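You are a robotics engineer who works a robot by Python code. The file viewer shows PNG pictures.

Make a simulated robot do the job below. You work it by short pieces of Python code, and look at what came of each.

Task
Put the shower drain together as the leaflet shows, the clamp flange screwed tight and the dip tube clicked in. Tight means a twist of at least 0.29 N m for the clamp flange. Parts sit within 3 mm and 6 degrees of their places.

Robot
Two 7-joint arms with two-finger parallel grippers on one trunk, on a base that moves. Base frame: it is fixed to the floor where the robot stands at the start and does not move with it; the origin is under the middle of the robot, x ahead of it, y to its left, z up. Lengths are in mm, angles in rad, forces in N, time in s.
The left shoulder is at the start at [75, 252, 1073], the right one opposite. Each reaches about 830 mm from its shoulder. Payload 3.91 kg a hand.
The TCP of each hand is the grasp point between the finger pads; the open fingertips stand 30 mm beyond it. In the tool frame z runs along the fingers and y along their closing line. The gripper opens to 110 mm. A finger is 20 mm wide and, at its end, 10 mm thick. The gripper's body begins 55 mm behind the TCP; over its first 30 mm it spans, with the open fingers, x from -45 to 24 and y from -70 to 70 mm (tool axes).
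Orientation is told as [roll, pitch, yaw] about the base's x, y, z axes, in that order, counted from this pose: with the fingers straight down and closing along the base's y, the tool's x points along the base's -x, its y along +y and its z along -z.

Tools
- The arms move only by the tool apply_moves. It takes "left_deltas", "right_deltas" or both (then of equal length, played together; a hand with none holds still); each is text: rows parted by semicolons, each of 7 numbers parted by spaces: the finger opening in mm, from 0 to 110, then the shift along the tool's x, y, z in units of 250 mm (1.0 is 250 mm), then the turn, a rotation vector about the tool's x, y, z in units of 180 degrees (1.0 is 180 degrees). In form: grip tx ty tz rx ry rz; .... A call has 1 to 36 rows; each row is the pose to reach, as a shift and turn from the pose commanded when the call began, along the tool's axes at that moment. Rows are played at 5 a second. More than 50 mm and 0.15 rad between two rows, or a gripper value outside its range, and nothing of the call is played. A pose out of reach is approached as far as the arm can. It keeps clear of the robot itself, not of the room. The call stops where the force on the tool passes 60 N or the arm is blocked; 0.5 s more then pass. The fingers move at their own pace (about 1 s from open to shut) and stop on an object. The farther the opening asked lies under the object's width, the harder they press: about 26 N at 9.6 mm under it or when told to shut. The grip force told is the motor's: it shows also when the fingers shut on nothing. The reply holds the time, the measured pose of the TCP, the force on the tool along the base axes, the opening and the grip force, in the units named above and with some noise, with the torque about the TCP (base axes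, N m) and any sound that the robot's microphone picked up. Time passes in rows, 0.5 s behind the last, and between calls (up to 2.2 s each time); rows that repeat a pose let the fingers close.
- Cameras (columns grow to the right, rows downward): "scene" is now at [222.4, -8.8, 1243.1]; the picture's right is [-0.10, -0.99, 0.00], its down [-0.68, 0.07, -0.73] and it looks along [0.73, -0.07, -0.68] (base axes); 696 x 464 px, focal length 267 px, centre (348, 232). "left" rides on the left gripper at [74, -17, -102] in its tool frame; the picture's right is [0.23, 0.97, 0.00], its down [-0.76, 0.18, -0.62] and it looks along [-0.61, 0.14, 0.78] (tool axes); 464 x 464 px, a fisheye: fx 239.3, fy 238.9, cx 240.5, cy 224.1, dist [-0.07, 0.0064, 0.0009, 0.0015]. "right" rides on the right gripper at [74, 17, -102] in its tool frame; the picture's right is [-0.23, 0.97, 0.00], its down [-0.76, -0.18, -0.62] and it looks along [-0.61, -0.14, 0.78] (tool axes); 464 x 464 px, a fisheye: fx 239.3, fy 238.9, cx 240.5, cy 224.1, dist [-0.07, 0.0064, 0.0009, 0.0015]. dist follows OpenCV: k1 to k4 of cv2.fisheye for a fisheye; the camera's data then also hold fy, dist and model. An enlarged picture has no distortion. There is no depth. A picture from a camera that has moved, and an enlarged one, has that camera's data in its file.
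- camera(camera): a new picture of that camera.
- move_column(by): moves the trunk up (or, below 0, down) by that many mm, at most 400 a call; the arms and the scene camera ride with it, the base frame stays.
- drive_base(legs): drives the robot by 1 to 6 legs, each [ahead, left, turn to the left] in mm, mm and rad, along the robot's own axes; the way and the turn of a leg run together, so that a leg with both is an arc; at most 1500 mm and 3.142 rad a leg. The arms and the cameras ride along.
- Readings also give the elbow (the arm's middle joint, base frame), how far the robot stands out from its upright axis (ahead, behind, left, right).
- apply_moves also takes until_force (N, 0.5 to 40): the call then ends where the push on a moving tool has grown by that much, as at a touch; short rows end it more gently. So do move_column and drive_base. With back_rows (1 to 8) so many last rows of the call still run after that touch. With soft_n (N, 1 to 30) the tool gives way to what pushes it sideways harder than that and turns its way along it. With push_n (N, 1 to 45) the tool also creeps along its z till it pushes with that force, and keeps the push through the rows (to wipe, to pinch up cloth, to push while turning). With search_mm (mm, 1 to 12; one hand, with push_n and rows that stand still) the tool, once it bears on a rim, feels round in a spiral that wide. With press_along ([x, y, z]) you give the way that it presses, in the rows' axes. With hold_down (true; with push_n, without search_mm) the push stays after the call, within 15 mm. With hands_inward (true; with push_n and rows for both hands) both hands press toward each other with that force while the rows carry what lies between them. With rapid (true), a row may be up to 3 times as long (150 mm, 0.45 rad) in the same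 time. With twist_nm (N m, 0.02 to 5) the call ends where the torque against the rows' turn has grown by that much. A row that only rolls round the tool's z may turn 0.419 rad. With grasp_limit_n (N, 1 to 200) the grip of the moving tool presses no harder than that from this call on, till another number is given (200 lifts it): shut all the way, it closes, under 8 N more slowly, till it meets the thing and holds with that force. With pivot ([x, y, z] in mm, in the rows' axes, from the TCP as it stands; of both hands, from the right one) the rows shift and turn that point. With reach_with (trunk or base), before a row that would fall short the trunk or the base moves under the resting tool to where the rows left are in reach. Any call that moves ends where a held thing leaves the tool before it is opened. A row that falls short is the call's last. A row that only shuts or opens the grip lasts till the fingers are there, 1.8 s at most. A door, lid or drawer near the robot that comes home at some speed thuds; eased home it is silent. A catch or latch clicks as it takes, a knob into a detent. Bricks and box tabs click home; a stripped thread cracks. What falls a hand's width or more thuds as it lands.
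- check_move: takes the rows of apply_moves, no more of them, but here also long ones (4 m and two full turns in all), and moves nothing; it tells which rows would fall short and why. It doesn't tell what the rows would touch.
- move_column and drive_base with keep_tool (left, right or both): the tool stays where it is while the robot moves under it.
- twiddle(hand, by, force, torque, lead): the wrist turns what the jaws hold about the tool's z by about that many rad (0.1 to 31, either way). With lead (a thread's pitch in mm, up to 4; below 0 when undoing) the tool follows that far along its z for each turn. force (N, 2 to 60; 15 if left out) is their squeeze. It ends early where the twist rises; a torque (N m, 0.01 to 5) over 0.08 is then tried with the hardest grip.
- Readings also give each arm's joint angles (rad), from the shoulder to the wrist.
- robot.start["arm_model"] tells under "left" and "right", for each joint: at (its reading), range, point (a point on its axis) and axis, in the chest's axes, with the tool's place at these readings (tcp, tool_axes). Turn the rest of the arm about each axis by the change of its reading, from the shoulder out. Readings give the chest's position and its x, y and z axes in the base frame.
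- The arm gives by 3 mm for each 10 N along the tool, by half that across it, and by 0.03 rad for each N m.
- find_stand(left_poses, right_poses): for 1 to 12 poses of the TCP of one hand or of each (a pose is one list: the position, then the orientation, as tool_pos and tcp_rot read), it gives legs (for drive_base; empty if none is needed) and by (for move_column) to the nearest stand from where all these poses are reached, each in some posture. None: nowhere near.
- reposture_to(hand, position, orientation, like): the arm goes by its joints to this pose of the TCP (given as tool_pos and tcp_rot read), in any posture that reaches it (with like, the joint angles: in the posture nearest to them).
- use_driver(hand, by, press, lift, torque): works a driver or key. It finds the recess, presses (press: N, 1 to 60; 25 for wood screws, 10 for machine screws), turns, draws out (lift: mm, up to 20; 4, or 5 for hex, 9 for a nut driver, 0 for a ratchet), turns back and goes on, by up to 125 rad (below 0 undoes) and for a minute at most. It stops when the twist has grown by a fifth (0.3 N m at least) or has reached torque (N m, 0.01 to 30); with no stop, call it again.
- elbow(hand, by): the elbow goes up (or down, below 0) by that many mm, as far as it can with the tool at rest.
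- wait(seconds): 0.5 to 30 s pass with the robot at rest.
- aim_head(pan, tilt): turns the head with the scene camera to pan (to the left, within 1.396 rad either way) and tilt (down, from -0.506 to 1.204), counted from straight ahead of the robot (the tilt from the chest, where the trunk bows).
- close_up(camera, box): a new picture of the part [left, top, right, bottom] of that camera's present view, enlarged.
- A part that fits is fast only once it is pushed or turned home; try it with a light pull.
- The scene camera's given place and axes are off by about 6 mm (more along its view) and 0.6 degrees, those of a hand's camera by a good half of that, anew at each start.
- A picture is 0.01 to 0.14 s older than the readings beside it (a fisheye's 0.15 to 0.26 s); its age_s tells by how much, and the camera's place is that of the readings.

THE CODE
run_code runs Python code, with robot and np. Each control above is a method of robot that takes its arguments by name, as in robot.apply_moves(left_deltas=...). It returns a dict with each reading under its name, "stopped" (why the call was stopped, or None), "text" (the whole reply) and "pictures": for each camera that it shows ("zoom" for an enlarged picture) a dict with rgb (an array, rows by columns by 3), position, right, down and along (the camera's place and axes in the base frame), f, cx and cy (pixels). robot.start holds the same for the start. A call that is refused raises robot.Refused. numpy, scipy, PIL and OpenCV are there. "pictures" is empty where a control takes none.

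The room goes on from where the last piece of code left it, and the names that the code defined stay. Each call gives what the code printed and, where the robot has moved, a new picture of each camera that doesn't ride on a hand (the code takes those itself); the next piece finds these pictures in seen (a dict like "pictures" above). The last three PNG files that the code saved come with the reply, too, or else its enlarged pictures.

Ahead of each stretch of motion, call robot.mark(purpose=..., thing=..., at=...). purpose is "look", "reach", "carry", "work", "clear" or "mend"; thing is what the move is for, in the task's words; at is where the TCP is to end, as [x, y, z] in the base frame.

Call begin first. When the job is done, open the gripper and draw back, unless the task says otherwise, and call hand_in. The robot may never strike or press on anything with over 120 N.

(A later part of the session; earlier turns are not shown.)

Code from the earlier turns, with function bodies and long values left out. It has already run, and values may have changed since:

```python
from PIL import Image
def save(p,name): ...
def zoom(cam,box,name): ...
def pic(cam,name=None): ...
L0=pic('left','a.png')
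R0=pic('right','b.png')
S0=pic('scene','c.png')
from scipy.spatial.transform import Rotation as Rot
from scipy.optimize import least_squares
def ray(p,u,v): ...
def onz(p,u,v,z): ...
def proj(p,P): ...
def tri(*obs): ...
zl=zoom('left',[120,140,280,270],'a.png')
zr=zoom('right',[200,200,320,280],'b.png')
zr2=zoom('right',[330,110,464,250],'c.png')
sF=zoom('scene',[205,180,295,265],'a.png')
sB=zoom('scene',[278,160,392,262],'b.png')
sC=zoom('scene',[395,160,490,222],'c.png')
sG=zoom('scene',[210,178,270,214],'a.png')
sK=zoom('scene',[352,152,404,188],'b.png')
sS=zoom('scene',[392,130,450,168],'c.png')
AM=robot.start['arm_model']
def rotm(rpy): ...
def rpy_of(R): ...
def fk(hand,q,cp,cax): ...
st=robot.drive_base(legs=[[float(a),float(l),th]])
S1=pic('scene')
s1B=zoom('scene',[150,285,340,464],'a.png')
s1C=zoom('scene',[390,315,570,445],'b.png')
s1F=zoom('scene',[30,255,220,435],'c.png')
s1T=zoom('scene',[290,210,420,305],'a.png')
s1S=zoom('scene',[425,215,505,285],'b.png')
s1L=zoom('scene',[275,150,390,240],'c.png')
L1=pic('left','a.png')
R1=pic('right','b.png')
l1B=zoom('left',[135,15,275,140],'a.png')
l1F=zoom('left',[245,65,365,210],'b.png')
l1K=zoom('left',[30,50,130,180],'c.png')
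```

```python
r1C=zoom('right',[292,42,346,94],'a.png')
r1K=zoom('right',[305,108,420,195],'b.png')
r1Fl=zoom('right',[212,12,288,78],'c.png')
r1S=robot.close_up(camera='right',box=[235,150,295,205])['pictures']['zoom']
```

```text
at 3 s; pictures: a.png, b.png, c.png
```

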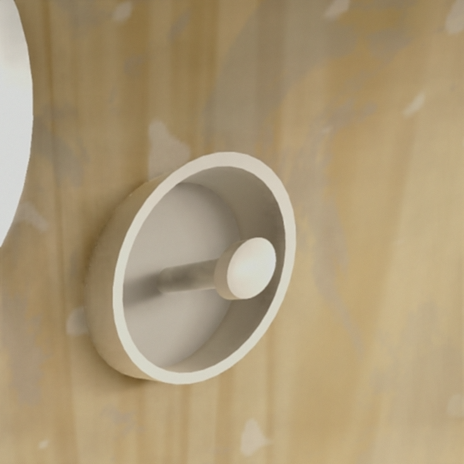

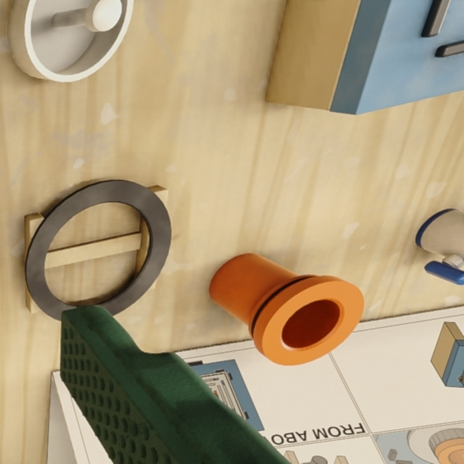

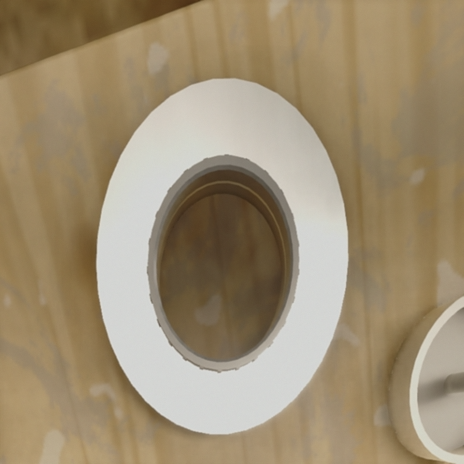

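```python
def tag(ps,cam,shot):
    for p in ps: p['cam']=cam; p['shot']=shot
tag([S0,sF,sB,sC,sG,sK,sS],'scene','S0'); tag([S1,s1B,s1C,s1F,s1T,s1S,s1L],'scene','S1')
tag([L0,zl],'left','L0'); tag([R0,zr,zr2],'right','R0'); tag([L1,l1B,l1F,l1K],'left','L1'); tag([R1,r1C,r1K,r1Fl,r1S],'right','R1')
OBS={}
def ob(n,p,u,v): OBS.setdefault(n,{})[p['shot']]=(p,float(u),float(v))
for p,c in [(sB,[(208,311),(577,217),(120,101),(430,38)]),(s1B,[(100,438),(559,386),(238,42),(548,17)]),(l1B,[(419,159),(95,39),(348,460),(129,408)])]:
    for n,uv in zip(['pNL','pNR','pFL','pFR'],c): ob(n,p,*uv)
ob('pNL',zl,106,226); ob('pFR',r1K,355,114)
for p,c in [(s1B,[(191,310),(220,353),(461,327),(503,277),(507,76),(477,50),(297,66),(256,98)]),(l1B,[(366,236),(345,188),(173,128),(143,162),(153,358),(178,391),(305,423),(332,405)]),(sB,[(231,234),(279,248),(480,198),(498,171),(420,71),(379,62),(202,98),(178,122)])]:
    for i,uv in enumerate(c): ob('lug%d'%i,p,*uv)
for p,c in [(sF,[(166,349),(508,273),(164,154),(459,97)]),(s1F,[(93,417),(375,398),(259,170),(474,158)]),(l1F,[(352,150),(165,83),(247,336),(96,294)]),(zl,[(357,255),(197,257),(359,366),(221,367)])]:
    for n,uv in zip(['fNL','fNR','fFL','fFR'],c): ob(n,p,*uv)
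ob('fbL',sF,213,451);ob('fbL',s1F,177,445);ob('fbL',zl,356,218);ob('fbR',sF,531,372);ob('fbR',zl,209,220);ob('fbR',l1F,148,83)
ob('gFL',sG,79,170);ob('gFR',sG,574,73);ob('gFL',s1F,381,32);ob('gFR',s1F,535,22);ob('gNR',s1F,486,153);ob('gNR',l1F,100,315);ob('gFL',l1F,173,455);ob('gFR',l1F,61,432)
ob('knob',sC,172,84);ob('knob',s1C,174,54);ob('knob',r1C,252,267);ob('knob',l1K,223,268)
ob('rackNR',sK,615,272);ob('rackNR',s1T,635,385);ob('rackNR',r1K,24,216)
ob('rackNL',sK,222,357);ob('rackNL',s1T,370,405);ob('rackNL',r1K,168,190);ob('rackNL',l1B,100,415)
CAL={c:np.zeros(6) for c in('scene','left','right')}; SH={}
def cor(p,cal=None,sh=None):
    cal=CAL if cal is None else cal; sh=SH if sh is None else sh
    d=cal[p['cam']]+sh.get(p['shot'],np.zeros(6))
    A=np.stack([p['right'],p['down'],p['along']],1)
    B=A@Rot.from_rotvec(d[3:]).as_matrix()
    q=dict(p); q['position']=p['position']+A@d[:3]; q['right'],q['down'],q['along']=B.T
    return q
PRI={'scene':np.array([4,4,6,.007,.007,.007]),'left':np.array([2.2,2.2,3.3,.004,.004,.004]),'right':np.array([2.2,2.2,3.3,.004,.004,.004])}
PS=np.array([.7,.7,.7,.0015,.0015,.0015])
LEVEL=[['pNL','pNR','pFL','pFR'],['lug%d'%i for i in range(8)],['fNL','fNR','fFL','fFR'],['fbL','fbR'],['gFL','gFR','gNR'],['rackNR','rackNL']]
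KNOWN=[]  # (name, axis-vector, value, sigma)
PT={}
def bundle(verbose=True):
    global CAL,SH,PT
    names=[n for n in OBS if len(OBS[n])>=2 or any(k[0]==n for k in KNOWN)]
    shots=sorted({s for n in names for s in OBS[n]}); cams=list(CAL)
    data=[]
    for i,n in enumerate(names):
        for s_,(p,u,v) in OBS[n].items():
            A=np.stack([p['right'],p['down'],p['along']],1); o,d=ray(p,u,v)
            data.append((i,cams.index(p['cam']),shots.index(s_),A,o,np.linalg.solve(A,d)))
    I=np.array([d[0] for d in data]);Ci=np.array([d[1] for d in data]);Si=np.array([d[2] for d in data])
    As=np.array([d[3] for d in data]);Os=np.array([d[4] for d in data]);Ds=np.array([d[5] for d in data])
    X0=np.array([PT[n] if n in PT else tri(*OBS[n].values())[0] for n in names])
    def un(x): return x[:18].reshape(3,6),x[18:18+6*len(shots)].reshape(-1,6),x[18+6*len(shots):].reshape(-1,3)
    PR=np.array([PRI[c] for c in cams])
    def f(x,raw=False):
        c,s_,X=un(x); d=(c*PR)[Ci]+(s_*PS)[Si]
        o=Os+np.einsum('nij,nj->ni',As,d[:,:3]); dd=np.einsum('nij,nj->ni',As,Rot.from_rotvec(d[:,3:]).apply(Ds))
        V=X[I]-o; L=np.linalg.norm(V,axis=1,keepdims=True); e=np.cross(V,dd)
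        if raw: return np.linalg.norm(e,axis=1)
        r=[(e/(0.2+0.0008*L)).ravel(),c.ravel(),s_.ravel()]
        for g in LEVEL:
            z=np.array([X[names.index(n),2] for n in g if n in names]); r.append((z-z.mean())/0.3)
        r.append(np.array([(X[names.index(n)]@np.array(a)-v)/sg for n,a,v,sg in KNOWN]))
        return np.concatenate(r)
    sol=least_squares(f,np.concatenate([np.zeros(18+6*len(shots)),X0.ravel()]),loss='soft_l1',f_scale=2)
    c,s_,X=un(sol.x); CAL={k:c[i]*PRI[k] for i,k in enumerate(cams)}; SH={k:s_[i]*PS for i,k in enumerate(shots)}
    PT.update({n:X[i] for i,n in enumerate(names)})
    e=f(sol.x,True); cov=np.linalg.inv(sol.jac.T@sol.jac); sd=np.sqrt(np.diag(cov))[18+6*len(shots):].reshape(-1,3)
    print('cost',sol.cost,'rms',np.sqrt((e**2).mean()))
    for k in CAL: print(k,CAL[k][:3],CAL[k][3:]*1000)
    if verbose:
        for i,n in enumerate(names):
            if verbose is True or n in verbose: print(n,X[i].round(1),'sd',sd[i].round(1),'res',e[I==i].round(1))
bundle()
for k in SH: print(k,(SH[k]/PS).round(1))
```

```text
cost 68.56499417864606 rms 0.7789129755771534
scene [  6.428  -2.42  -11.673] [ 0.573  1.465 -3.852]
left [3.439 2.711 3.548] [-7.532 -2.171 -2.757]
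right [-1.244 -2.935  0.315] [-0.191  1.113 -6.87 ]
pNL [567.1  26.  939. ] sd [2.1 2.  2.6] res [0.1 0.5 0.4 0.6]
pNR [ 611.9 -128.   939.1] sd [2.2 2.1 2.6] res [0.4 0.4 0.6]
pFL [720.5  71.2 939. ] sd [2.1 1.9 2.6] res [0.8 0.3 0.6]
pFR [766.2 -82.9 939.1] sd [2.2 2.  2.6] res [0.4 0.3 0.7 0.4]
lug0 [607.   16.9 944.3] sd [2.1 2.  2.6] res [0.3 0.3 0.2]
lug1 [596.7  -2.5 944.3] sd [2.1 2.  2.6] res [0.2 0.2 0.2]
lug2 [621.4 -87.6 944.4] sd [2.2 2.1 2.6] res [0.2 0.3 0.2]
lug3 [640.6 -98.2 944.3] sd [2.2 2.1 2.6] res [0.2 0.3 0.2]
lug4 [725.7 -73.4 944.3] sd [2.2 2.  2.6] res [0.3 0.4 0.2]
lug5 [736.7 -54.1 944.2] sd [2.2 2.  2.6] res [0.2 0.3 0.5]
lug6 [711.5  30.8 944.2] sd [2.1 1.9 2.6] res [0.3 0.3 0.3]
lug7 [691.9  41.6 944.2] sd [2.1 1.9 2.6] res [0.5 0.4 0.2]
fNL [572.6 186.  909.1] sd [2.  1.9 2.7] res [0.8 0.5 0.3 0.4]
fNR [600.8  76.9 908.8] sd [2.1 1.9 2.7] res [0.1 1.  0.4 0.5]
fFL [680.4 213.  909. ] sd [2.  1.9 2.7] res [0.6 0.5 0.8 0.3]
fFR [708.4 105.1 909. ] sd [2.1 1.9 2.7] res [0.6 0.6 1.  1.5]
fbL [572.4 185.6 859.7] sd [2.1 2.  2.8] res [0.5 0.6 0.8]
fbR [601.1  76.5 859.6] sd [2.1 2.  2.8] res [0.9 0.3 0.3]
gFL [796.8 252.1 877.2] sd [2.2 2.1 2.9] res [0.3 0.7 0.2]
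gFR [825.8 152.9 877.1] sd [2.3 2.  2.9] res [0.5 0.4 0.4]
gNR [726.5 124.8 877.1] sd [2.1 2.  3. ] res [0.8 0.5]
knob [ 734.6 -228.6  942.7] sd [2.3 2.2 2.8] res [0.2 0.3 0.6 0.5]
rackNR [ 842.2 -219.3  873.3] sd [2.6 2.3 3. ] res [1.  1.2 2.5]
rackNL [ 817.3 -128.8  873.2] sd [2.4 2.2 3. ] res [1.5 0.8 0.8 4.2]
L0 [ 0.5  0.8  0.1 -0.5  0.9 -0.9]
L1 [-0.1 -0.4  0.1 -0.  -1.1  0.6]
R1 [-0.2 -0.4  0.  -0.   0.1 -0.5]
S0 [ 0.2 -0.3 -0.3  0.3 -0.2 -0.4]
S1 [-0.   0.2  0.2 -0.3  0.3  0.3]
at 3 s; pictures: none, as the robot has not moved
```

```python
from scipy.ndimage import map_coordinates, gaussian_filter, gaussian_filter1d
from PIL import ImageDraw
for n in('rackNR','rackNL'): OBS[n].pop('R1')
def fitc(P):
    A=np.c_[2*P[:,:2],np.ones(len(P))]; x=np.linalg.lstsq(A,(P[:,:2]**2).sum(1),rcond=None)[0]
    x0=[x[0],x[1],np.sqrt(x[2]+x[0]**2+x[1]**2)]
    so=least_squares(lambda x:np.hypot(P[:,0]-x[0],P[:,1]-x[1])-x[2],x0,loss='cauchy',f_scale=0.2)
    return so.x,np.median(np.abs(so.fun))
def circ3(c,z,r,n=120,a0=0,a1=2*np.pi):
    a=np.linspace(a0,a1,n,endpoint=False); return np.c_[c[0]+r*np.cos(a),c[1]+r*np.sin(a),np.full(n,z)]
def refine(p,c,z,r,w=4,its=2,arc=(0,2*np.pi)):
    q=cor(p); im=gaussian_filter(p['rgb'].astype(float),(0.8,0.8,0)); H,W=im.shape[:2]
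    for it in range(its):
        uv=proj(q,circ3(c,z,r,120,*arc)); t=proj(q,circ3(c,z,r,120,arc[0]+.01,arc[1]+.01))-uv; n=np.c_[t[:,1],-t[:,0]]; n/=np.linalg.norm(n,axis=1)[:,None]
        s_=np.arange(-w,w+.01,.25); G=uv[:,None]+s_[None,:,None]*n[:,None]
        val=np.stack([map_coordinates(im[...,k],[G[...,1],G[...,0]],order=1,mode='nearest') for k in range(3)],-1)
        g=np.linalg.norm(gaussian_filter1d(val,2,axis=1,order=1,mode='nearest'),axis=2); j=g.argmax(1); E=G[np.arange(len(j)),j]
        ok=(E[:,0]>2)&(E[:,0]<W-3)&(E[:,1]>2)&(E[:,1]<H-3)&(g.max(1)>0.5*np.median(g.max(1)))
        P=np.array([onz(q,u,v,z) for u,v in E[ok]]); x,e=fitc(P); c,r=x[:2],x[2]; w=max(2.5,w*.6)
    return c,r,e
CIR={}
def cob(n,p,z,pts,w=4,arc=(0,2*np.pi),ref=True):
    q=cor(p); x,e=fitc(np.array([onz(q,u,v,z) for u,v in pts])); c,r=x[:2],x[2]
    if ref: c,r,e=refine(p,c,z,r,w,arc=arc)
    ob(n,p,*proj(q,[*c,z])[0]); CIR.setdefault(n,{})[p['shot']]=(p,z,r); print(n,p['shot'],c.round(1),'D',round(2*r,1),'e',round(e,2))
def dia(n): return {s:round(2*r*(cor(p)['position'][2]-PT[n][2])/(cor(p)['position'][2]-z),1) for s,(p,z,r) in CIR[n].items()}
cob('cup',sC,903,[(61,188),(130,151),(238,207),(170,246),(90,226)])
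cob('cup',s1C,903,[(74,100),(138,37),(229,122),(168,187),(100,158)])
cob('cup',r1C,903,[(228,152),(296,230),(181,384),(113,295),(150,196)])
cob('cup',zr,903,[(288,272),(340,235),(383,265),(320,301)])
cob('cup',l1K,903,[(235,234),(222,250),(275,311),(289,295),(272,254)],w=2)
cob('fcol',sC,890,[(402,230),(470,192),(596,260),(525,296),(440,274)],w=3)
cob('fcol',s1C,890,[(380,210),(432,161),(572,290),(510,352),(420,297)],w=3)
cob('fcol',r1Fl,890,[(224,156),(298,250),(222,370),(149,272),(170,190)],w=3)
cob('fdisc',s1C,875,[(299,215),(393,121),(621,352),(533,447),(380,380),(540,190)],w=3)
cob('fdisc',r1Fl,875,[(224,78),(348,245),(215,434),(97,260),(140,125)],w=3)
cob('fdisc',sC,875,[(322,262),(400,200),(651,315),(535,381),(400,351),(620,262)],ref=False)
cob('gask',sK,879,[(117,215),(340,99),(586,222),(365,335),(200,308)])
cob('gask',s1T,879,[(349,305),(480,204),(628,322),(500,422),(390,380)])
cob('gask',r1K,879,[(112,181),(171,230),(26,275),(45,220),(140,296)],w=3)
cob('gask',l1K,879,[(290,392),(313,374),(366,425),(342,445),(305,428)],w=3)
cob('tube',s1T,938,[(67,108),(160,47),(236,100),(145,161),(90,148)])
cob('tube',r1K,938,[(363,301),(330,281),(262,342),(291,364),(285,301)],w=3)
cob('strain',sS,884,[(157,222),(240,186),(345,232),(270,267),(190,255)])
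cob('strain',s1S,884,[(185,152),(245,113),(351,185),(290,226),(215,199)])
cob('hole',sB,942,[(254,160),(340,105),(414,150),(325,202),(280,122)],w=3)
cob('hole',s1B,942,[(284,210),(388,105),(452,168),(345,272),(320,135)],w=3)
cob('hole',l1B,942,[(192,280),(243,220),(311,305),(259,370),(210,341)],w=3)
bundle(['knob','cup','fcol','fdisc','gask','tube','strain','hole','pNL','fbL'])
for n in CIR: print(n,dia(n))
save(r1S,'a.png')
```

```text
cup S0 [ 732.3 -228. ] D 56.0 e 0.05
cup S1 [ 734.  -228.6] D 56.2 e 0.01
cup R1 [ 735.5 -228.8] D 55.9 e 0.01
cup R0 [ 729. -228.] D 52.7 e 0.31
cup L1 [ 735.4 -230.3] D 56.7 e 0.11
fcol S0 [ 714.8 -341.8] D 60.0 e 0.06
fcol S1 [ 710.4 -340. ] D 60.2 e 0.01
fcol R1 [ 709.3 -336.6] D 60.1 e 0.15
fdisc S1 [ 709.8 -339.4] D 103.5 e 0.07
fdisc R1 [ 709.2 -336.5] D 103.1 e 0.06
fdisc S0 [ 712.3 -340.2] D 103.6 e 0.11
gask S0 [ 864.3 -165.2] D 100.2 e 0.08
gask S1 [ 863.9 -164.6] D 100.5 e 0.06
gask R1 [ 863.8 -163.3] D 100.4 e 0.08
gask L1 [ 864.6 -167.3] D 103.9 e 0.43
tube S1 [885.1 -38. ] D 59.5 e 0.05
tube R1 [880.4 -33.1] D 59.5 e 0.01
strain S0 [ 964.6 -291. ] D 47.1 e 0.09
strain S1 [ 965.4 -291.1] D 47.2 e 0.05
hole S0 [663.2 -27.9] D 71.8 e 0.13
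hole S1 [666.1 -28.4] D 72.5 e 0.09
hole L1 [666.7 -28.5] D 72.7 e 0.11
cost 62.97166421648946 rms 0.6631918900334248
scene [  5.887  -1.377 -11.15 ] [ 2.054  0.767 -5.126]
left [3.443 2.246 4.584] [-7.863 -0.128 -2.578]
right [-1.242 -2.041 -0.471] [-0.805 -0.595 -5.223]
pNL [567.2  26.8 937.8] sd [2.  1.8 2.4] res [0.1 0.4 0.4 0.6]
fbL [572.4 186.5 858.5] sd [2.  1.8 2.6] res [0.6 0.6 0.9]
knob [ 735.  -227.9  941.4] sd [2.2 2.1 2.4] res [0.4 0.4 0.1 0.8]
cup [ 735.4 -228.5  900.8] sd [2.2 2.1 2.5] res [0.4 0.4 0.1 0.4 1. ]
fcol [ 709.4 -337.   893.6] sd [2.3 2.3 2.6] res [0.1 0.1 0. ]
fdisc [ 709.2 -337.   877.3] sd [2.3 2.3 2.7] res [0.1 0.1 0.2]
gask [ 863.7 -164.1  879.5] sd [2.3 2.1 2.6] res [0.5 0.5 0.4 0.7]
tube [878.9 -39.2 943.9] sd [2.4 2.1 2.7] res [0.1 0.1]
strain [ 966.9 -290.3  882.9] sd [4.3 2.7 3.7] res [0.1 0.1]
hole [666.9 -27.3 939.3] sd [2.  1.9 2.5] res [0.6 0.4 0.6]
cup {'S0': np.float64(56.3), 'S1': np.float64(56.5), 'R1': np.float64(56.2), 'R0': np.float64(53.0), 'L1': np.float64(57.1)}
fcol {'S0': np.float64(59.4), 'S1': np.float64(59.6), 'R1': np.float64(59.5)}
fdisc {'S1': np.float64(102.9), 'R1': np.float64(102.5), 'S0': np.float64(103.0)}
gask {'S0': np.float64(100.0), 'S1': np.float64(100.4), 'R1': np.float64(100.3), 'L1': np.float64(103.8)}
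tube {'S1': np.float64(58.4), 'R1': np.float64(58.4)}
strain {'S0': np.float64(47.3), 'S1': np.float64(47.4)}
hole {'S0': np.float64(72.4), 'S1': np.float64(73.1), 'L1': np.float64(73.3)}
at 3 s; pictures: a.png
```

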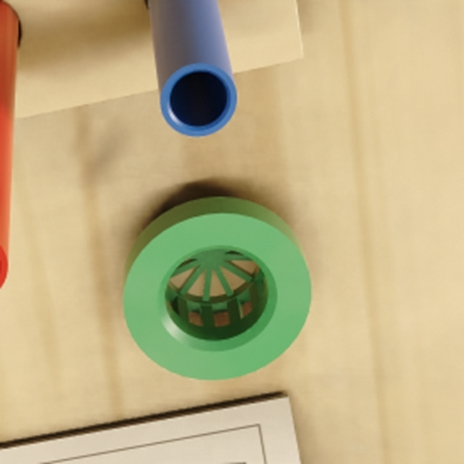

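```python
cob('strain',r1S,883,[(124,300),(215,213),(311,290),(220,380),(150,240)])
OBS['cup'].pop('R0'); OBS['gask'].pop('L1')
bundle(['knob','strain','hole'])
def overlay(p,curves,name,scale=1,box=None):
    q=cor(p); im=Image.fromarray(p['rgb']); o=np.zeros(2)
    if box: im=im.crop(box); o=np.array(box[:2])
    im=im.resize((int(im.width*scale),int(im.height*scale)),Image.BICUBIC); d=ImageDraw.Draw(im)
    for i,C in enumerate(curves):
        uv=(proj(q,C)-o+.5)*scale-.5
        for u,v in uv: d.ellipse([u-.7,v-.7,u+.7,v+.7],fill=['red','lime','cyan','yellow','magenta'][i%5])
    im.save(name)
def axfit(p,c,pts,z0):
    q=cor(p)
    so=least_squares(lambda x:[np.linalg.norm(onz(q,u,v,x[0])[:2]-c[:2])-x[1] for u,v in pts],[z0,20]); return 'z %.1f D %.1f'%(so.x[0],2*so.x[1]),so.fun.round(1)
H=PT['hole']
print('hole ID',axfit(s1B,H,[(291,205),(385,110),(446,168),(348,264),(325,138)],939))
print('ledge outer',axfit(s1B,H,[(322,245),(340,195),(375,164),(405,155),(435,162)],900))
print('ledge inner',axfit(s1B,H,[(333,250),(350,203),(380,174),(410,167),(436,175)],900))
print('floor',axfit(s1B,H,[(344,255),(358,218),(385,191),(415,182),(438,188)],900))
print('floor L',axfit(l1B,H,[(229,290),(240,260),(262,248),(290,262),(245,335)],900))
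G=PT['gask']
print('gask ID',axfit(s1T,G,[(384,305),(480,226),(591,320),(492,393)],879))
print('gask bot',axfit(sK,G,[(125,262),(200,329),(365,355),(520,320),(575,275)],875))
K=PT['knob']
print('knob top',axfit(r1C,K,[(258,238),(276,260),(243,298),(228,278)],941))
print('knob bot',axfit(sC,K,[(146,114),(163,126),(186,121)],931))
print('cup bot',axfit(sC,PT['cup'],[(47,298),(85,340),(140,352),(200,333)],860))
T=PT['tube']
print('tube collar bot',axfit(s1T,T,[(76,148),(110,179),(150,185),(200,170),(233,132)],930))
print('tube oring',axfit(s1T,T,[(90,168),(120,186),(155,188),(200,175),(224,152)],925))
print('tube ID',axfit(s1T,T,[(104,106),(152,72),(200,102),(150,138)],940))
print('tube bot',axfit(s1T,T,[(119,280),(140,298),(170,302),(200,294),(220,268)],860))
Sg=PT['strain']
print('str collar bot',axfit(sS,Sg,[(155,255),(200,291),(260,302),(310,293),(336,268)],875))
print('str bot',axfit(sS,Sg,[(175,315),(200,335),(245,343),(280,338),(297,320)],860))
Fc=PT['fcol']
print('fl ID',axfit(s1C,Fc,[(389,220),(432,172),(560,290),(508,341)],893))
print('fl collar base',axfit(sC,Fc,[(392,275),(440,320),(510,337),(570,318)],877))
print('fl disc bot',axfit(sC,Fc,[(326,290),(400,359),(535,390),(630,358)],874))
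```

```text
strain R1 [ 967.  -290.4] D 47.4 e 0.01
cost 59.326492357701284 rms 0.6417736547416873
scene [  6.092  -2.113 -10.776] [ 1.576  0.694 -4.908]
left [3.272 2.651 4.501] [-7.894 -0.901 -2.55 ]
right [-1.356 -2.354  0.047] [ 1.358 -1.1   -4.172]
knob [ 735.1 -227.8  942.2] sd [2.2 2.1 2.5] res [0.3 0.4 0.1 0.7]
strain [ 966.6 -290.3  883.3] sd [3.  2.3 3. ] res [0.1 0.2 0.2]
hole [667.1 -27.6 939.9] sd [2.1 1.9 2.6] res [0.6 0.4 0.6]
hole ID ('z 940.4 D 65.9', array([-0. ,  0.5,  0.1, -0.1, -0.5]))
ledge outer ('z 890.9 D 67.2', array([ 0.1, -0.3,  0. ,  0.4, -0.1]))
ledge inner ('z 884.3 D 60.4', array([ 0.2, -0.9,  0.5,  0.3, -0.2]))
floor ('z 866.5 D 59.3', array([ 0.1, -0.5,  0.2,  0.3, -0.2]))
floor L ('z 876.4 D 57.2', array([-0.2, -0.3,  0.4, -0.2,  0.4]))
gask ID ('z 879.6 D 75.0', array([-0.2,  0.4, -0.5,  0.4]))
gask bot ('z 874.0 D 99.5', array([ 0.3,  2. , -0.8, -1.6,  0.1]))
knob top ('z 941.8 D 13.0', array([-0.5,  0.1,  0.4, -0. ]))
knob bot ('z 931.2 D 12.5', array([-0.3, -0. ,  0.3]))
cup bot ('z 858.5 D 54.0', array([ 0.1,  0.1, -0.1, -0.1]))
tube collar bot ('z 931.7 D 56.5', array([ 0. ,  0.3,  0.2, -0.5,  0. ]))
tube oring ('z 928.2 D 53.8', array([ 0.1,  0.4, -0.3, -0.1, -0.1]))
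tube ID ('z 942.6 D 33.6', array([-0.4,  0.2,  0.1,  0.1]))
tube bot ('z 858.6 D 41.5', array([ 0.1,  0. , -0.3,  0.4, -0.2]))
str collar bot ('z 874.2 D 46.0', array([-0.2, -0.3,  0.4, -0.2,  0.2]))
str bot ('z 859.1 D 31.9', array([-0.3,  0. , -0.1,  0.2,  0.1]))
fl ID ('z 893.8 D 52.7', array([-0. , -0.5,  0.4,  0.1]))
fl collar base ('z 878.6 D 58.0', array([ 0.1, -0.2,  0.2, -0.1]))
fl disc bot ('z 874.1 D 100.3', array([-0.1, -0.1,  0.1,  0.1]))
at 3 s; pictures: none, as the robot has not moved
```

```python
tA=zoom('scene',[130,100,260,215],'a.png'); tB=zoom('scene',[490,60,620,170],'b.png')
tR=zoom('right',[90,140,400,290],'c.png')
```

```text
at 3 s; pictures: a.png, b.png, c.png
```

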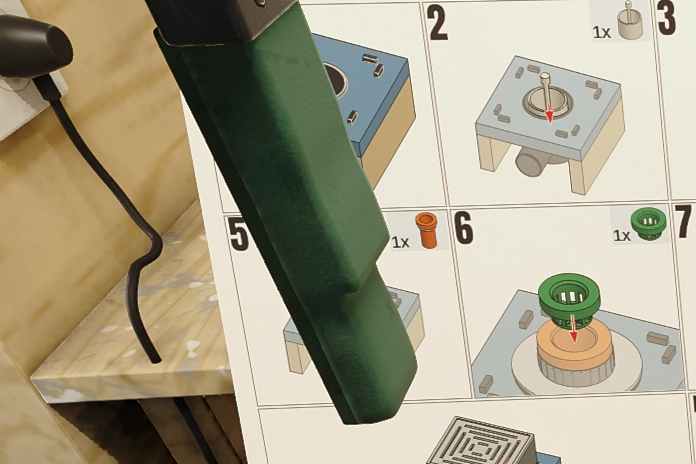

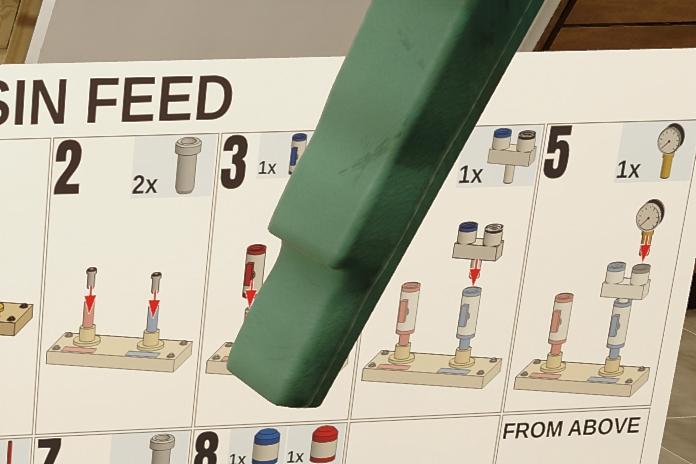

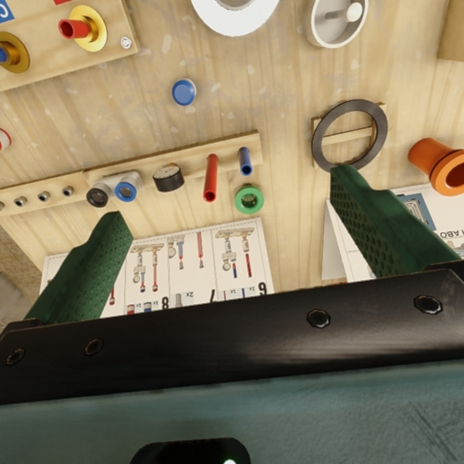

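```python
tag([tA,tB],'scene','S1'); tag([tR],'right','R1')
def pose(st,hand): return np.array(st[hand+'_tool_pos']),rotm(st[hand+'_tcp_rot'])
def seg(a,b,n=25): return np.linspace(np.array(a,float),np.array(b,float),n)
def fingers(st,hand,gap=None):
    P,R=pose(st,hand); g=(st[hand+'_finger_gap'] if gap is None else gap)/2; out=[]
    for sg in(1,-1):
        c=[(10,sg*g,30),(-10,sg*g,30),(-10,sg*(g+10),30),(10,sg*(g+10),30)]
        L=[seg(c[i],c[(i+1)%4],12) for i in range(4)]+[seg((10,sg*g,30),(10,sg*g,-20)),seg((-10,sg*g,30),(-10,sg*g,-20))]
        out.append(np.vstack(L)@R.T+P)
    return out
overlay(tA,fingers(st,'left'),'a.png'); overlay(tB,fingers(st,'right'),'b.png'); overlay(tR,fingers(st,'right'),'c.png',2.5,(0,120,464,340))
```

```text
at 3 s; pictures: a.png, b.png, c.png
```

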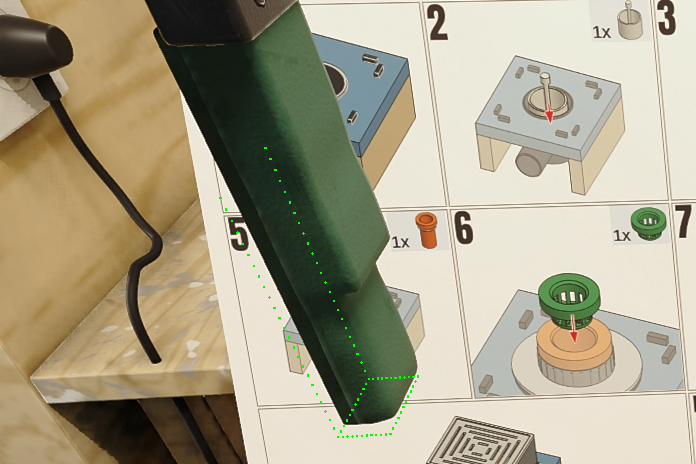

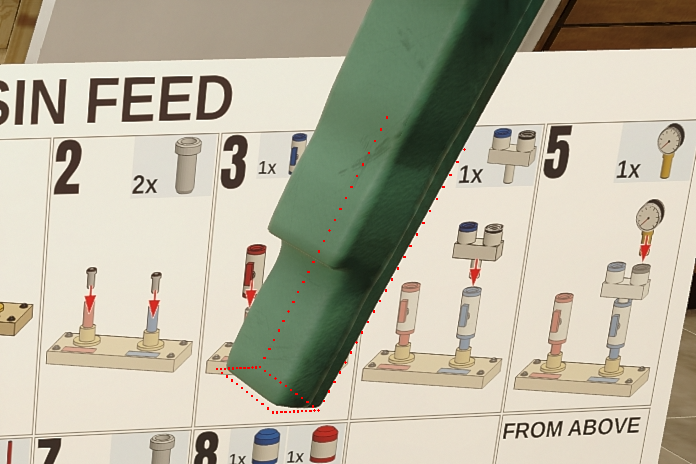

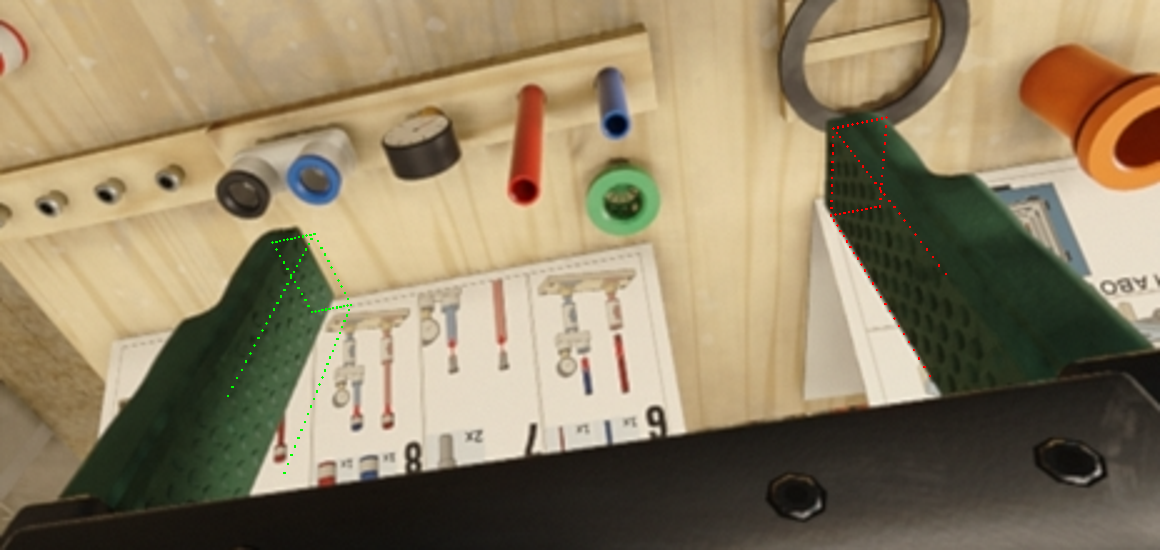

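```python
from scipy.spatial.transform import Slerp
from scipy.interpolate import PchipInterpolator
HD=0.285
U=np.array([np.cos(HD),np.sin(HD),0]); Wv=np.array([-np.sin(HD),np.cos(HD),0]); Z=np.array([0,0,1.])
def Ry(yaw): return rotm([0,0,yaw])
CMD={h:[*pose(st,h),110.] for h in('left','right')}
def rows_txt(hand,poses):
    P0,R0_,_=CMD[hand]; out=[]
    for P,R,g in poses:
        t=R0_.T@(np.array(P)-P0)/250; r=Rot.from_matrix(R0_.T@R).as_rotvec()/np.pi
        out.append('%.2f %.5f %.5f %.5f %.5f %.5f %.5f'%(g,*t,*r))
    return '; '.join(out)
def path(hand,wps,v=42,w=0.125,n=None,blend=25,start=None):
    # smooth path through waypoints (P,R,g); corners are rounded, speed eases in and out
    W=[list(start or CMD[hand])]
    for P,R,g in wps: W.append([np.array(P,float),W[-1][1] if R is None else R,W[-1][2] if g is None else g])
    d=[max(np.linalg.norm(b[0]-a[0])/v,Rot.from_matrix(a[1].T@b[1]).magnitude()/w,1e-3) for a,b in zip(W,W[1:])]
    s_=np.r_[0,np.cumsum(d)]; T_=s_[-1]
    if n is None: n=int(np.ceil(T_+min(2.0,1+T_)))
    tt=np.linspace(0,n,400); ra=min(2.0,n/2); vel=np.minimum(1,np.minimum(tt,n-tt)/ra); cs=np.cumsum(vel); cs=cs/cs[-1]*T_
    S=np.interp(np.arange(1,n+1),tt,cs); sl=Slerp(s_,Rot.from_matrix([x[1] for x in W])); PP=np.array([x[0] for x in W]); out=[]
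    for q in S:
        q=min(q,T_); b=min(blend/v,q,T_-q); qq=np.linspace(q-b,q+b,21)
        out.append((np.array([np.interp(qq,s_,PP[:,k]).mean() for k in range(3)]),sl(q).as_matrix(),float(np.interp(q,s_,[x[2] for x in W]))))
    return out
def show(r,hands):
    print('t',r['time'],'stopped:',r['stopped'])
    for h in hands: print(h,'pos',r[h+'_tool_pos'],'rot',r[h+'_tcp_rot'],'F',r[h+'_force'],'M',r[h+'_moment'],'gap',r[h+'_finger_gap'],'gf',r[h+'_grip_force'],'\n   cmd',CMD[h][0].round(1),rpy_of(CMD[h][1]).round(3),'q',r[h+'_joint angles'])
    known=('time','left_','right_','trunk','robot x','stands','chest','head pan')
    for ln in r['text'].split('\n'):
        if not ln.startswith(known) or 'mean' in ln: print('  >',ln)
def run(left=None,right=None,**kw):
    global st
    a={h:p for h,p in(('left',left),('right',right)) if p}
    st=robot.apply_moves(**{h+'_deltas':rows_txt(h,p) for h,p in a.items()},**kw)
    for h,p in a.items():
        if st['stopped'] or 'push_n' in kw or 'soft_n' in kw: CMD[h]=[*pose(st,h),p[-1][2]]
        else: CMD[h]=[np.array(p[-1][0],float),p[-1][1],p[-1][2]]
    show(st,a); return st
def sync(h,k=0.5):
    P,R=pose(st,h); CMD[h][0]=CMD[h][0]+k*(P-CMD[h][0]); CMD[h][1]=CMD[h][1]@Rot.from_rotvec(k*Rot.from_matrix(CMD[h][1].T@R).as_rotvec()).as_matrix()
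def chk(left=None,right=None):
    r=robot.check_move(**{h+'_deltas':rows_txt(h,p) for h,p in(('left',left),('right',right)) if p}); print(r['text'])
def at(P,z): return np.array([P[0],P[1],z],float)
K=PT['knob'];H=PT['hole']
chk(right=[(at(K,1020),Ry(HD),40),(at(K,958),Ry(HD),40),(at(K,1060),Ry(HD),40),(at(H,1060),Ry(HD),40),(at(H,972),Ry(HD),40),(at(H,1020),Ry(HD),40),(at(PT['gask'],905),Ry(HD),40),(at(PT['fcol'],910),Ry(HD),40),(at(PT['strain'],902),Ry(HD),40)])
r=robot.camera(camera='right'); print(r['text'],r.keys())
```

```text
right hand would fall short: row 4, 5, 6, 7, 8 (row 4: joint 2 at its end (1 is at the shoulder); short by 183.0 mm and 0.0 rad; another posture of the arm reaches the last pose; with reach_with the robot looks for a place from which the rows are in reach)
taken dict_keys(['stopped', 'text', 'taken', 'pictures'])
at 3 s; pictures: scene
```

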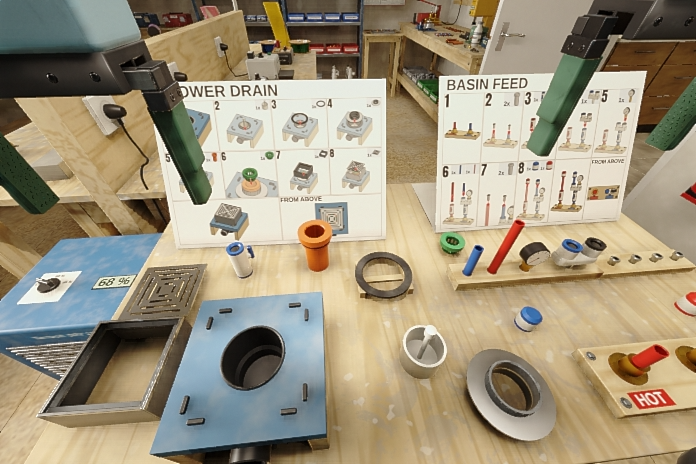

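```python
def ik(hand,P,R,q0,cp,cax,wc=0.0):
    rg=np.array(AM[hand]['range']); mid=rg.mean(1); half=(rg[:,1]-rg[:,0])/2
    def f(q):
        p,r,_=fk(hand,q,cp,cax); return np.r_[p-P,300*Rot.from_matrix(r@R.T).as_rotvec(),1.0*(q-q0),wc*((q-mid)/half)**3]
    so=least_squares(f,np.clip(q0,rg[:,0]+1e-3,rg[:,1]-1e-3),bounds=(rg[:,0],rg[:,1]),max_nfev=40); return so.x,np.linalg.norm(so.fun[:6])
def sim(hand,wps,cp,cax,q=None,wc=0.3):
    q=np.array(st[hand+'_joint angles'] if q is None else q); P,R,_=fk(hand,q,cp,cax); R=Rot.from_matrix(R).as_matrix()
    for P1,R1_ in wps:
        sl=Slerp([0,1],Rot.from_matrix([R,R1_]))
        for t in np.linspace(0,1,6)[1:]: q,e=ik(hand,P+(P1-P)*t,sl(t).as_matrix(),q,cp,cax,wc)
        P,R=P1,R1_; print(P1.round(0),q.round(2),'err',round(e,1),'elbow',fk(hand,q,cp,cax)[2][3].round(0))
cp=np.array(st['chest position']); cax=st['chest axes']
wp=[(at(K,958),Ry(HD)),(at(H,1060),Ry(HD)),(at(H,972),Ry(HD)),(at(PT['gask'],905),Ry(HD)),(at(PT['fcol'],910),Ry(HD)),(at(PT['strain'],902),Ry(HD))]
sim('right',wp,cp,cax)
for dz,pit in((100,0.3),(100,0.55),(170,0.1)):
    print(dz,pit); C=Rot.from_euler('xyz',[0,pit,0.29]).as_matrix(); sim('right',wp,cp+[0,0,dz]-U*(0.55-pit)*100,C.T)
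```

```text
[ 735. -228.  958.] [-0.27  2.57  1.04  2.29  2.03 -1.15  1.45] err 0.0 elbow [ 756. -514. 1262.]
[ 667.  -28. 1060.] [-0.47  2.57  1.57  2.18  2.1  -1.29  1.61] err 152.8 elbow [ 781. -503. 1228.]
[667. -28. 972.] [-0.73  2.57  1.57  2.26  1.83 -1.28  1.68] err 152.0 elbow [ 812. -494. 1156.]
[ 864. -164.  905.] [-0.97  2.57  1.57  1.83  1.62 -1.56  1.26] err 17.3 elbow [ 823. -490. 1088.]
[ 709. -337.  910.] [-0.95  2.08  1.62  2.51  1.71 -1.62  1.46] err 19.5 elbow [ 754. -635. 1087.]
[ 967. -290.  902.] [-0.87  2.38  1.42  1.59  1.67 -1.51  0.82] err 0.0 elbow [ 803. -552. 1106.]
100 0.3
[ 735. -228.  958.] [-0.88  2.57  1.04  2.24  1.65 -1.14  1.57] err 0.0 elbow [ 785. -505. 1275.]
[ 667.  -28. 1060.] [-1.06  2.57  1.57  2.22  1.76 -1.29  1.65] err 151.6 elbow [ 795. -498. 1241.]
[667. -28. 972.] [-1.15  2.57  1.43  2.24  1.57 -1.19  1.67] err 154.5 elbow [ 800. -497. 1209.]
[ 864. -164.  905.] [-1.15  2.57  1.2   1.79  1.59 -1.18  1.2 ] err 41.4 elbow [ 800. -498. 1202.]
[ 709. -337.  910.] [-0.98  2.19  0.92  2.48  1.34 -1.19  1.52] err 0.0 elbow [ 747. -618. 1221.]
[ 967. -290.  902.] [-1.1   2.52  1.02  1.45  1.78 -1.15  0.74] err 0.0 elbow [ 795. -517. 1212.]
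100 0.55
[ 735. -228.  958.] [-0.6   2.57  1.04  2.32  1.64 -1.13  1.64] err 0.0 elbow [ 804. -499. 1278.]
[ 667.  -28. 1060.] [-0.77  2.57  1.57  2.26  1.79 -1.28  1.69] err 151.6 elbow [ 815. -492. 1245.]
[667. -28. 972.] [-1.09  2.57  1.57  2.28  1.48 -1.32  1.71] err 151.8 elbow [ 823. -490. 1154.]
[ 864. -164.  905.] [-1.15  2.57  1.51  1.81  1.43 -1.43  1.25] err 19.5 elbow [ 821. -490. 1133.]
[ 709. -337.  910.] [-1.09  2.09  1.31  2.51  1.31 -1.42  1.49] err 11.6 elbow [ 756. -633. 1153.]
[ 967. -290.  902.] [-0.97  2.41  1.25  1.57  1.61 -1.29  0.83] err 0.0 elbow [ 809. -542. 1177.]
170 0.1
[ 735. -228.  958.] [-1.15  2.57  0.88  2.18  1.5  -0.97  1.54] err 23.9 elbow [ 773. -510. 1325.]
[ 667.  -28. 1060.] [-1.15  2.57  1.31  2.22  1.71 -1.08  1.61] err 161.8 elbow [ 771. -506. 1337.]
[667. -28. 972.] [-1.15  2.57  1.11  2.25  1.57 -0.91  1.62] err 184.5 elbow [ 772. -508. 1331.]
[ 864. -164.  905.] [-1.15  2.57  0.81  1.86  1.67 -0.8   1.16] err 105.0 elbow [ 773. -512. 1323.]
[ 709. -337.  910.] [-1.14  2.46  0.57  2.32  1.18 -0.83  1.65] err 0.0 elbow [ 763. -551. 1316.]
[ 967. -290.  902.] [-1.15  2.57  0.63  1.54  1.94 -0.77  0.7 ] err 58.8 elbow [ 773. -515. 1319.]
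at 3 s; pictures: none, as the robot has not moved
```

```python
rng=np.random.default_rng(0)
def glob(hand,P,R,cp,cax,n=14):
    rg=np.array(AM[hand]['range']); out=[]
    for i in range(n):
        q=rng.uniform(rg[:,0]*.8,rg[:,1]*.8)
        for k in range(3): q,e=ik(hand,P,R,q,cp,cax,3.0)
        if e<1 and not any(np.abs(q-o).max()<.3 for o in out): out.append(q)
    for q in out: print('  ',q.round(2),'margin',np.minimum(q-rg[:,0],rg[:,1]-q).min().round(2),'elbow',fk(hand,q,cp,cax)[2][3].round(0))
C2=Rot.from_euler('xyz',[0,0.3,0.29]).as_matrix().T; cp2=cp+[0,0,100]-U*25
for c_,a_ in((cp,cax),(cp2,C2)):
    print('chest',c_)
    for hand,P in(('right',at(H,1060)),('right',at(PT['fcol'],910)),('left',at(H,1000))):
        print(hand,P); glob(hand,P,Ry(HD),c_,a_,10)
```

```text
chest [ 407.4 -187.9 1083.9]
right [ 667.137  -27.57  1060.   ]
   [ 2.54  0.01 -1.42  1.7   2.   -1.66  1.75] margin 0.35 elbow [ 779. -313. 1211.]
   [ 2.56  0.01 -1.45  1.7  -1.12  1.63 -1.41] margin 0.38 elbow [ 775. -315. 1219.]
right [ 709.404 -336.685  910.   ]
left [ 667.137  -27.57  1000.   ]
   [ 2.43  0.51 -1.48  2.19  1.93 -1.61  1.7 ] margin 0.32 elbow [ 592.  271. 1168.]
chest [ 383.408 -194.929 1183.9  ]
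right [ 667.137  -27.57  1060.   ]
   [ 2.16  0.02 -1.62  1.77  1.85 -1.48  1.73] margin 0.42 elbow [ 774. -317. 1271.]
right [ 709.404 -336.685  910.   ]
   [ 1.7   1.06 -1.71  2.48 -1.85  1.46 -1.69] margin 0.03 elbow [ 730. -642. 1142.]
   [ 1.66  1.06 -1.67  2.48  1.29 -1.48  1.44] margin 0.03 elbow [ 729. -643. 1136.]
   [-0.79  2.3   0.7   2.48  1.36 -1.02  1.56] margin 0.03 elbow [ 752. -593. 1266.]
left [ 667.137  -27.57  1000.   ]
   [ 2.08  0.5  -1.74  2.19 -1.46  1.41 -1.48] margin 0.32 elbow [ 580.  265. 1236.]
   [ 2.05  0.5  -1.71  2.19  1.67 -1.44  1.67] margin 0.32 elbow [ 581.  267. 1227.]
at 3 s; pictures: none, as the robot has not moved
```

```python
robot.mark(purpose='reach',thing='trap cup',at=list(CMD['right'][0]))
st=robot.move_column(by=120,keep_tool='both'); print(st['text'])
robot.mark(purpose='look',thing='shower drain',at=list(CMD['right'][0]))
st=robot.aim_head(pan=0.05,tilt=0.95); print(st['text'])
```

```text
time: 5.1
left_tool_pos: [697.1, 54.2, 1150.5]
left_tcp_rot: [0.001, 0.003, 0.29]
left_force: [-0.1, 1.1, -0.6]
left_moment: [0.0, 0.04, 0.0]
left_finger_gap: 109.7
left_grip_force: 0.0
left_joint angles: [2.155, 0.665, -1.398, 1.977, 1.874, -1.784, 1.363]
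left_elbow: [527.4, 302.3, 1262.2]
right_tool_pos: [830.0, -337.7, 1169.4]
right_tcp_rot: [0.0, 0.0, 0.287]
right_force: [-0.5, 0.0, 0.0]
right_moment: [-0.03, -0.04, 0.04]
right_finger_gap: 110.3
right_grip_force: 0.0
right_joint angles: [-0.15, 2.403, 0.686, 1.944, 2.244, -1.335, 0.778]
right_elbow: [664.1, -591.8, 1412.6]
trunk travel left (down, up): [-456.0, 58.0]
robot x, y, heading: [353.6, -202.9, 0.292]
stands out: [475.0, 280.0, 501.0, 542.0]
chest position: [375.6, -196.4, 1202.4]
chest axes: [[0.9008, 0.2671, -0.3423], [-0.2843, 0.9587, 0.0], [0.3282, 0.0973, 0.9396]]
head pan, tilt: [-0.101, 0.75]
time: 6.3
left_tool_pos: [698.7, 53.5, 1150.1]
left_tcp_rot: [0.001, 0.001, 0.29]
left_force: [1.1, 0.7, 0.0]
left_moment: [0.0, -0.01, -0.02]
left_finger_gap: 109.7
left_grip_force: 0.1
left_joint angles: [2.157, 0.663, -1.398, 1.977, 1.874, -1.784, 1.363]
left_elbow: [527.4, 302.3, 1262.2]
right_tool_pos: [830.5, -338.2, 1169.8]
right_tcp_rot: [0.0, 0.0, 0.287]
right_force: [-0.2, 0.1, 0.4]
right_moment: [0.02, -0.01, -0.01]
right_finger_gap: 110.3
right_grip_force: 0.1
right_joint angles: [-0.148, 2.403, 0.688, 1.944, 2.244, -1.335, 0.778]
right_elbow: [664.1, -591.8, 1412.6]
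trunk travel left (down, up): [-456.0, 58.0]
robot x, y, heading: [352.4, -205.5, 0.288]
stands out: [475.0, 280.0, 501.0, 542.0]
chest position: [375.6, -196.4, 1202.5]
chest axes: [[0.9008, 0.2671, -0.3423], [-0.2843, 0.9587, 0.0], [0.3281, 0.0973, 0.9396]]
head pan, tilt: [0.049, 0.949]
at 6 s; pictures: scene
```

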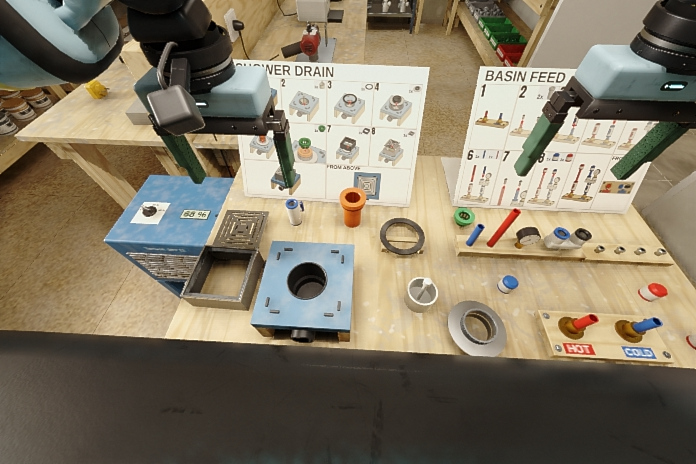

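```python
NS={'scene':2,'left':2,'right':2}; LAST={}
def shot(cam):
    p=pic(cam); nm=cam[0].upper()+str(NS[cam]); NS[cam]+=1; tag([p],cam,nm); p['st']=st; LAST[cam]=p; return p
def zat(cam,P,rad,name=None):
    p=LAST[cam]; pts=np.vstack([circ3(P,P[2]+dz,rad,16) for dz in(-rad*.3,rad*.3)]); uv=proj(cor(p),pts); Hh,Ww=p['rgb'].shape[:2]
    box=[int(max(0,uv[:,0].min())),int(max(0,uv[:,1].min())),int(min(Ww,uv[:,0].max()+1)),int(min(Hh,uv[:,1].max()+1))]
    z=robot.close_up(camera=cam,box=box)['pictures']['zoom']; tag([z],cam,p['shot']); z['st']=st
    if name: save(z,name)
    return z
RAD={'cup':28.2,'fcol':29.75,'fdisc':51.4,'gask':50.1,'tube':29.2,'strain':23.7,'hole':36.5,'knob':6.5}
def auto(n,cam,w=6,name=None):
    p=zat(cam,PT[n],RAD[n]*1.6,name); c,r,e=refine(p,PT[n],PT[n][2],RAD[n],w,3); z=PT[n][2]
    print(n,p['shot'],'d',(c-PT[n][:2]).round(1),'D',round(2*r,1),'e',round(e,2))
    if abs(r-RAD[n])<0.5 and e<0.2: ob(n,p,*proj(cor(p),[*c,z])[0])
    else: print('  rejected')
    return p
def refquad(p,C,w=5,its=3):
    q=cor(p); im=gaussian_filter(p['rgb'].astype(float),(0.8,0.8,0)); Hh,Ww=im.shape[:2]; C=np.array(C,float); z=C[:,2].mean()
    for it in range(its):
        Ls=[];es=[]
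        for i in range(4):
            a,b=C[i],C[(i+1)%4]; tt=np.linspace(.06,.94,50)[:,None]; uv=proj(q,a+(b-a)*tt); t=proj(q,a+(b-a)*(tt+.01))-uv; n=np.c_[t[:,1],-t[:,0]]; n/=np.linalg.norm(n,axis=1)[:,None]
            s_=np.arange(-w,w+.01,.25); G=uv[:,None]+s_[None,:,None]*n[:,None]
            val=np.stack([map_coordinates(im[...,k],[G[...,1],G[...,0]],order=1,mode='nearest') for k in range(3)],-1)
            g=np.linalg.norm(gaussian_filter1d(val,2,axis=1,order=1,mode='nearest'),axis=2); E=G[np.arange(50),g.argmax(1)]
            ok=(E[:,0]>2)&(E[:,0]<Ww-3)&(E[:,1]>2)&(E[:,1]<Hh-3)
            P=np.array([onz(q,u,v,z) for u,v in E[ok]])[:,:2]; d=(b-a)[:2]; a0=np.arctan2(d[1],d[0])+np.pi/2; m=((a+b)/2)[:2]
            so=least_squares(lambda x:(P-m)@[np.cos(x[0]),np.sin(x[0])]-x[1],[a0,np.median((P-m)@[np.cos(a0),np.sin(a0)])],loss='cauchy',f_scale=.2)
            nn=np.array([np.cos(so.x[0]),np.sin(so.x[0])]); Ls.append((nn,so.x[1]+nn@m)); es.append(np.median(abs(so.fun)))
        C=np.array([[*np.linalg.solve(np.array([Ls[i-1][0],Ls[i][0]]),[Ls[i-1][1],Ls[i][1]]),z] for i in range(4)]); w=max(2,w*.6)
    return C,np.round(es,2)
def autoq(names,cam,rad,w=5,name=None,add=True):
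    C0=np.array([PT[n] for n in names]); p=zat(cam,C0.mean(0),rad,name); C,es=refquad(p,C0,w)
    print(names[0],p['shot'],(C-C0)[:,:2].round(1).tolist(),es)
    if add and max(es)<0.25:
        for n,c in zip(names,C): ob(n,p,*proj(cor(p),c)[0])
    else: print('  not added')
    return p
PL=['pNL','pNR','pFR','pFL']
for p in (sB,s1B,l1B):
    C,es=refquad(p,[PT[n] for n in PL]); print(es,[np.linalg.norm(C[i]-C[i-1]).round(1) for i in range(4)])
    for n,c in zip(PL,C): ob(n,p,*proj(cor(p),c)[0])
shot('scene')
for n in('cup','fdisc','gask','tube','strain'): auto(n,'scene',8)
autoq(PL,'scene',115)
bundle(['cup','knob','fdisc','gask','tube','strain','hole']+PL)
cp=np.array(st['chest position']); cax=st['chest axes']; K=PT['cup']
q=np.array([1.6,0.7,-1.6,2.2,1.5,-1.5,1.6])
for k in range(3): q,e=ik('right',at(K,1040),Ry(HD),q,cp,cax,1.0)
print(q,e); qR=q
sim('right',wp,cp,cax,q)
```

```text
[0.01 0.01 0.04 0.02] [np.float64(160.2), np.float64(161.1), np.float64(160.6), np.float64(160.9)]
[0.02 0.02 0.01 0.05] [np.float64(160.7), np.float64(160.8), np.float64(160.8), np.float64(160.8)]
[0.01 0.02 0.   0.07] [np.float64(160.8), np.float64(161.0), np.float64(161.4), np.float64(162.0)]
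cup S2 d [-1.1  0.6] D 56.1 e 0.03
fdisc S2 d [-1.1  0.7] D 103.4 e 0.19
gask S2 d [-0.9  0.3] D 100.2 e 0.05
tube S2 d [-1.3 -0.3] D 58.1 e 0.05
strain S2 d [-0.9  0.4] D 47.2 e 0.04
pNL S2 [[-0.6, 1.1], [-0.6, 1.1], [-0.6, 0.2], [-0.0, 0.3]] [0.01 0.13 0.02 0.12]
cost 60.075062405737015 rms 0.6206933792595979
scene [  6.238  -1.665 -11.656] [ 1.868  0.596 -4.547]
left [3.732 2.292 4.072] [-7.763 -1.083 -2.446]
right [-1.447 -2.543 -0.66 ] [ 2.099 -0.977 -4.181]
pNL [566.5  27.1 939.2] sd [1.8 1.8 2.3] res [0.2 0.3 0.4 0.7 0.2]
pNR [ 611.6 -127.   939.4] sd [1.9 1.9 2.3] res [0.  0.2 0.5 0.3]
pFL [720.6  72.2 939.2] sd [1.8 1.7 2.4] res [0.3 0.1 0.1 0.3]
pFR [765.9 -82.2 939.3] sd [1.9 1.8 2.3] res [0.4 0.5 0.7 0.1 0.1]
knob [ 734.2 -227.9  942.2] sd [2.  2.  2.4] res [0.3 0.4 0.1 0.7]
cup [ 734.6 -228.4  901.9] sd [2.  2.  2.5] res [0.6 0.4 0.1 1.  0.1]
fdisc [ 708.2 -336.7  878.1] sd [2.1 2.2 2.6] res [0.2 0.  0.2 0.1]
gask [ 863.2 -163.9  879.5] sd [2.2 2.  2.6] res [0.2 0.1 0.  0.1]
tube [878.  -39.7 944.6] sd [2.2 1.9 2.6] res [0.1 0.2 0.2]
strain [ 965.7 -290.4  883.5] sd [2.7 2.2 2.9] res [0.  0.1 0.2 0.2]
hole [666.3 -27.5 940. ] sd [1.9 1.8 2.5] res [0.5 0.4 0.5]
[ 2.066  0.682 -1.612  2.217  1.692 -1.543  1.535] 0.002664810256108542
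[ 735. -228.  958.] [ 1.93  0.67 -1.74  2.21  1.48 -1.43  1.55] err 0.0 elbow [ 785. -529. 1192.]
[ 667.  -28. 1060.] [ 2.09  0.02 -1.57  1.75  1.74 -1.55  1.73] err 0.0 elbow [ 774. -317. 1252.]
[667. -28. 972.] [ 1.97  0.01 -1.71  1.76  1.59 -1.42  1.75] err 0.0 elbow [ 777. -313. 1207.]
[ 864. -164.  905.] [ 1.87  0.44 -1.8   1.59  1.52 -1.32  1.16] err 0.0 elbow [ 798. -455. 1173.]
[ 709. -337.  910.] [ 1.87  1.02 -1.9   2.43  1.26 -1.35  1.45] err 0.0 elbow [ 730. -635. 1175.]
[ 967. -290.  902.] [ 1.83  0.66 -1.75  1.38  1.55 -1.33  0.73] err 0.0 elbow [ 784. -528. 1166.]
at 6 s; pictures: 057_zoom.png, 058_zoom.png, 059_zoom.png
```

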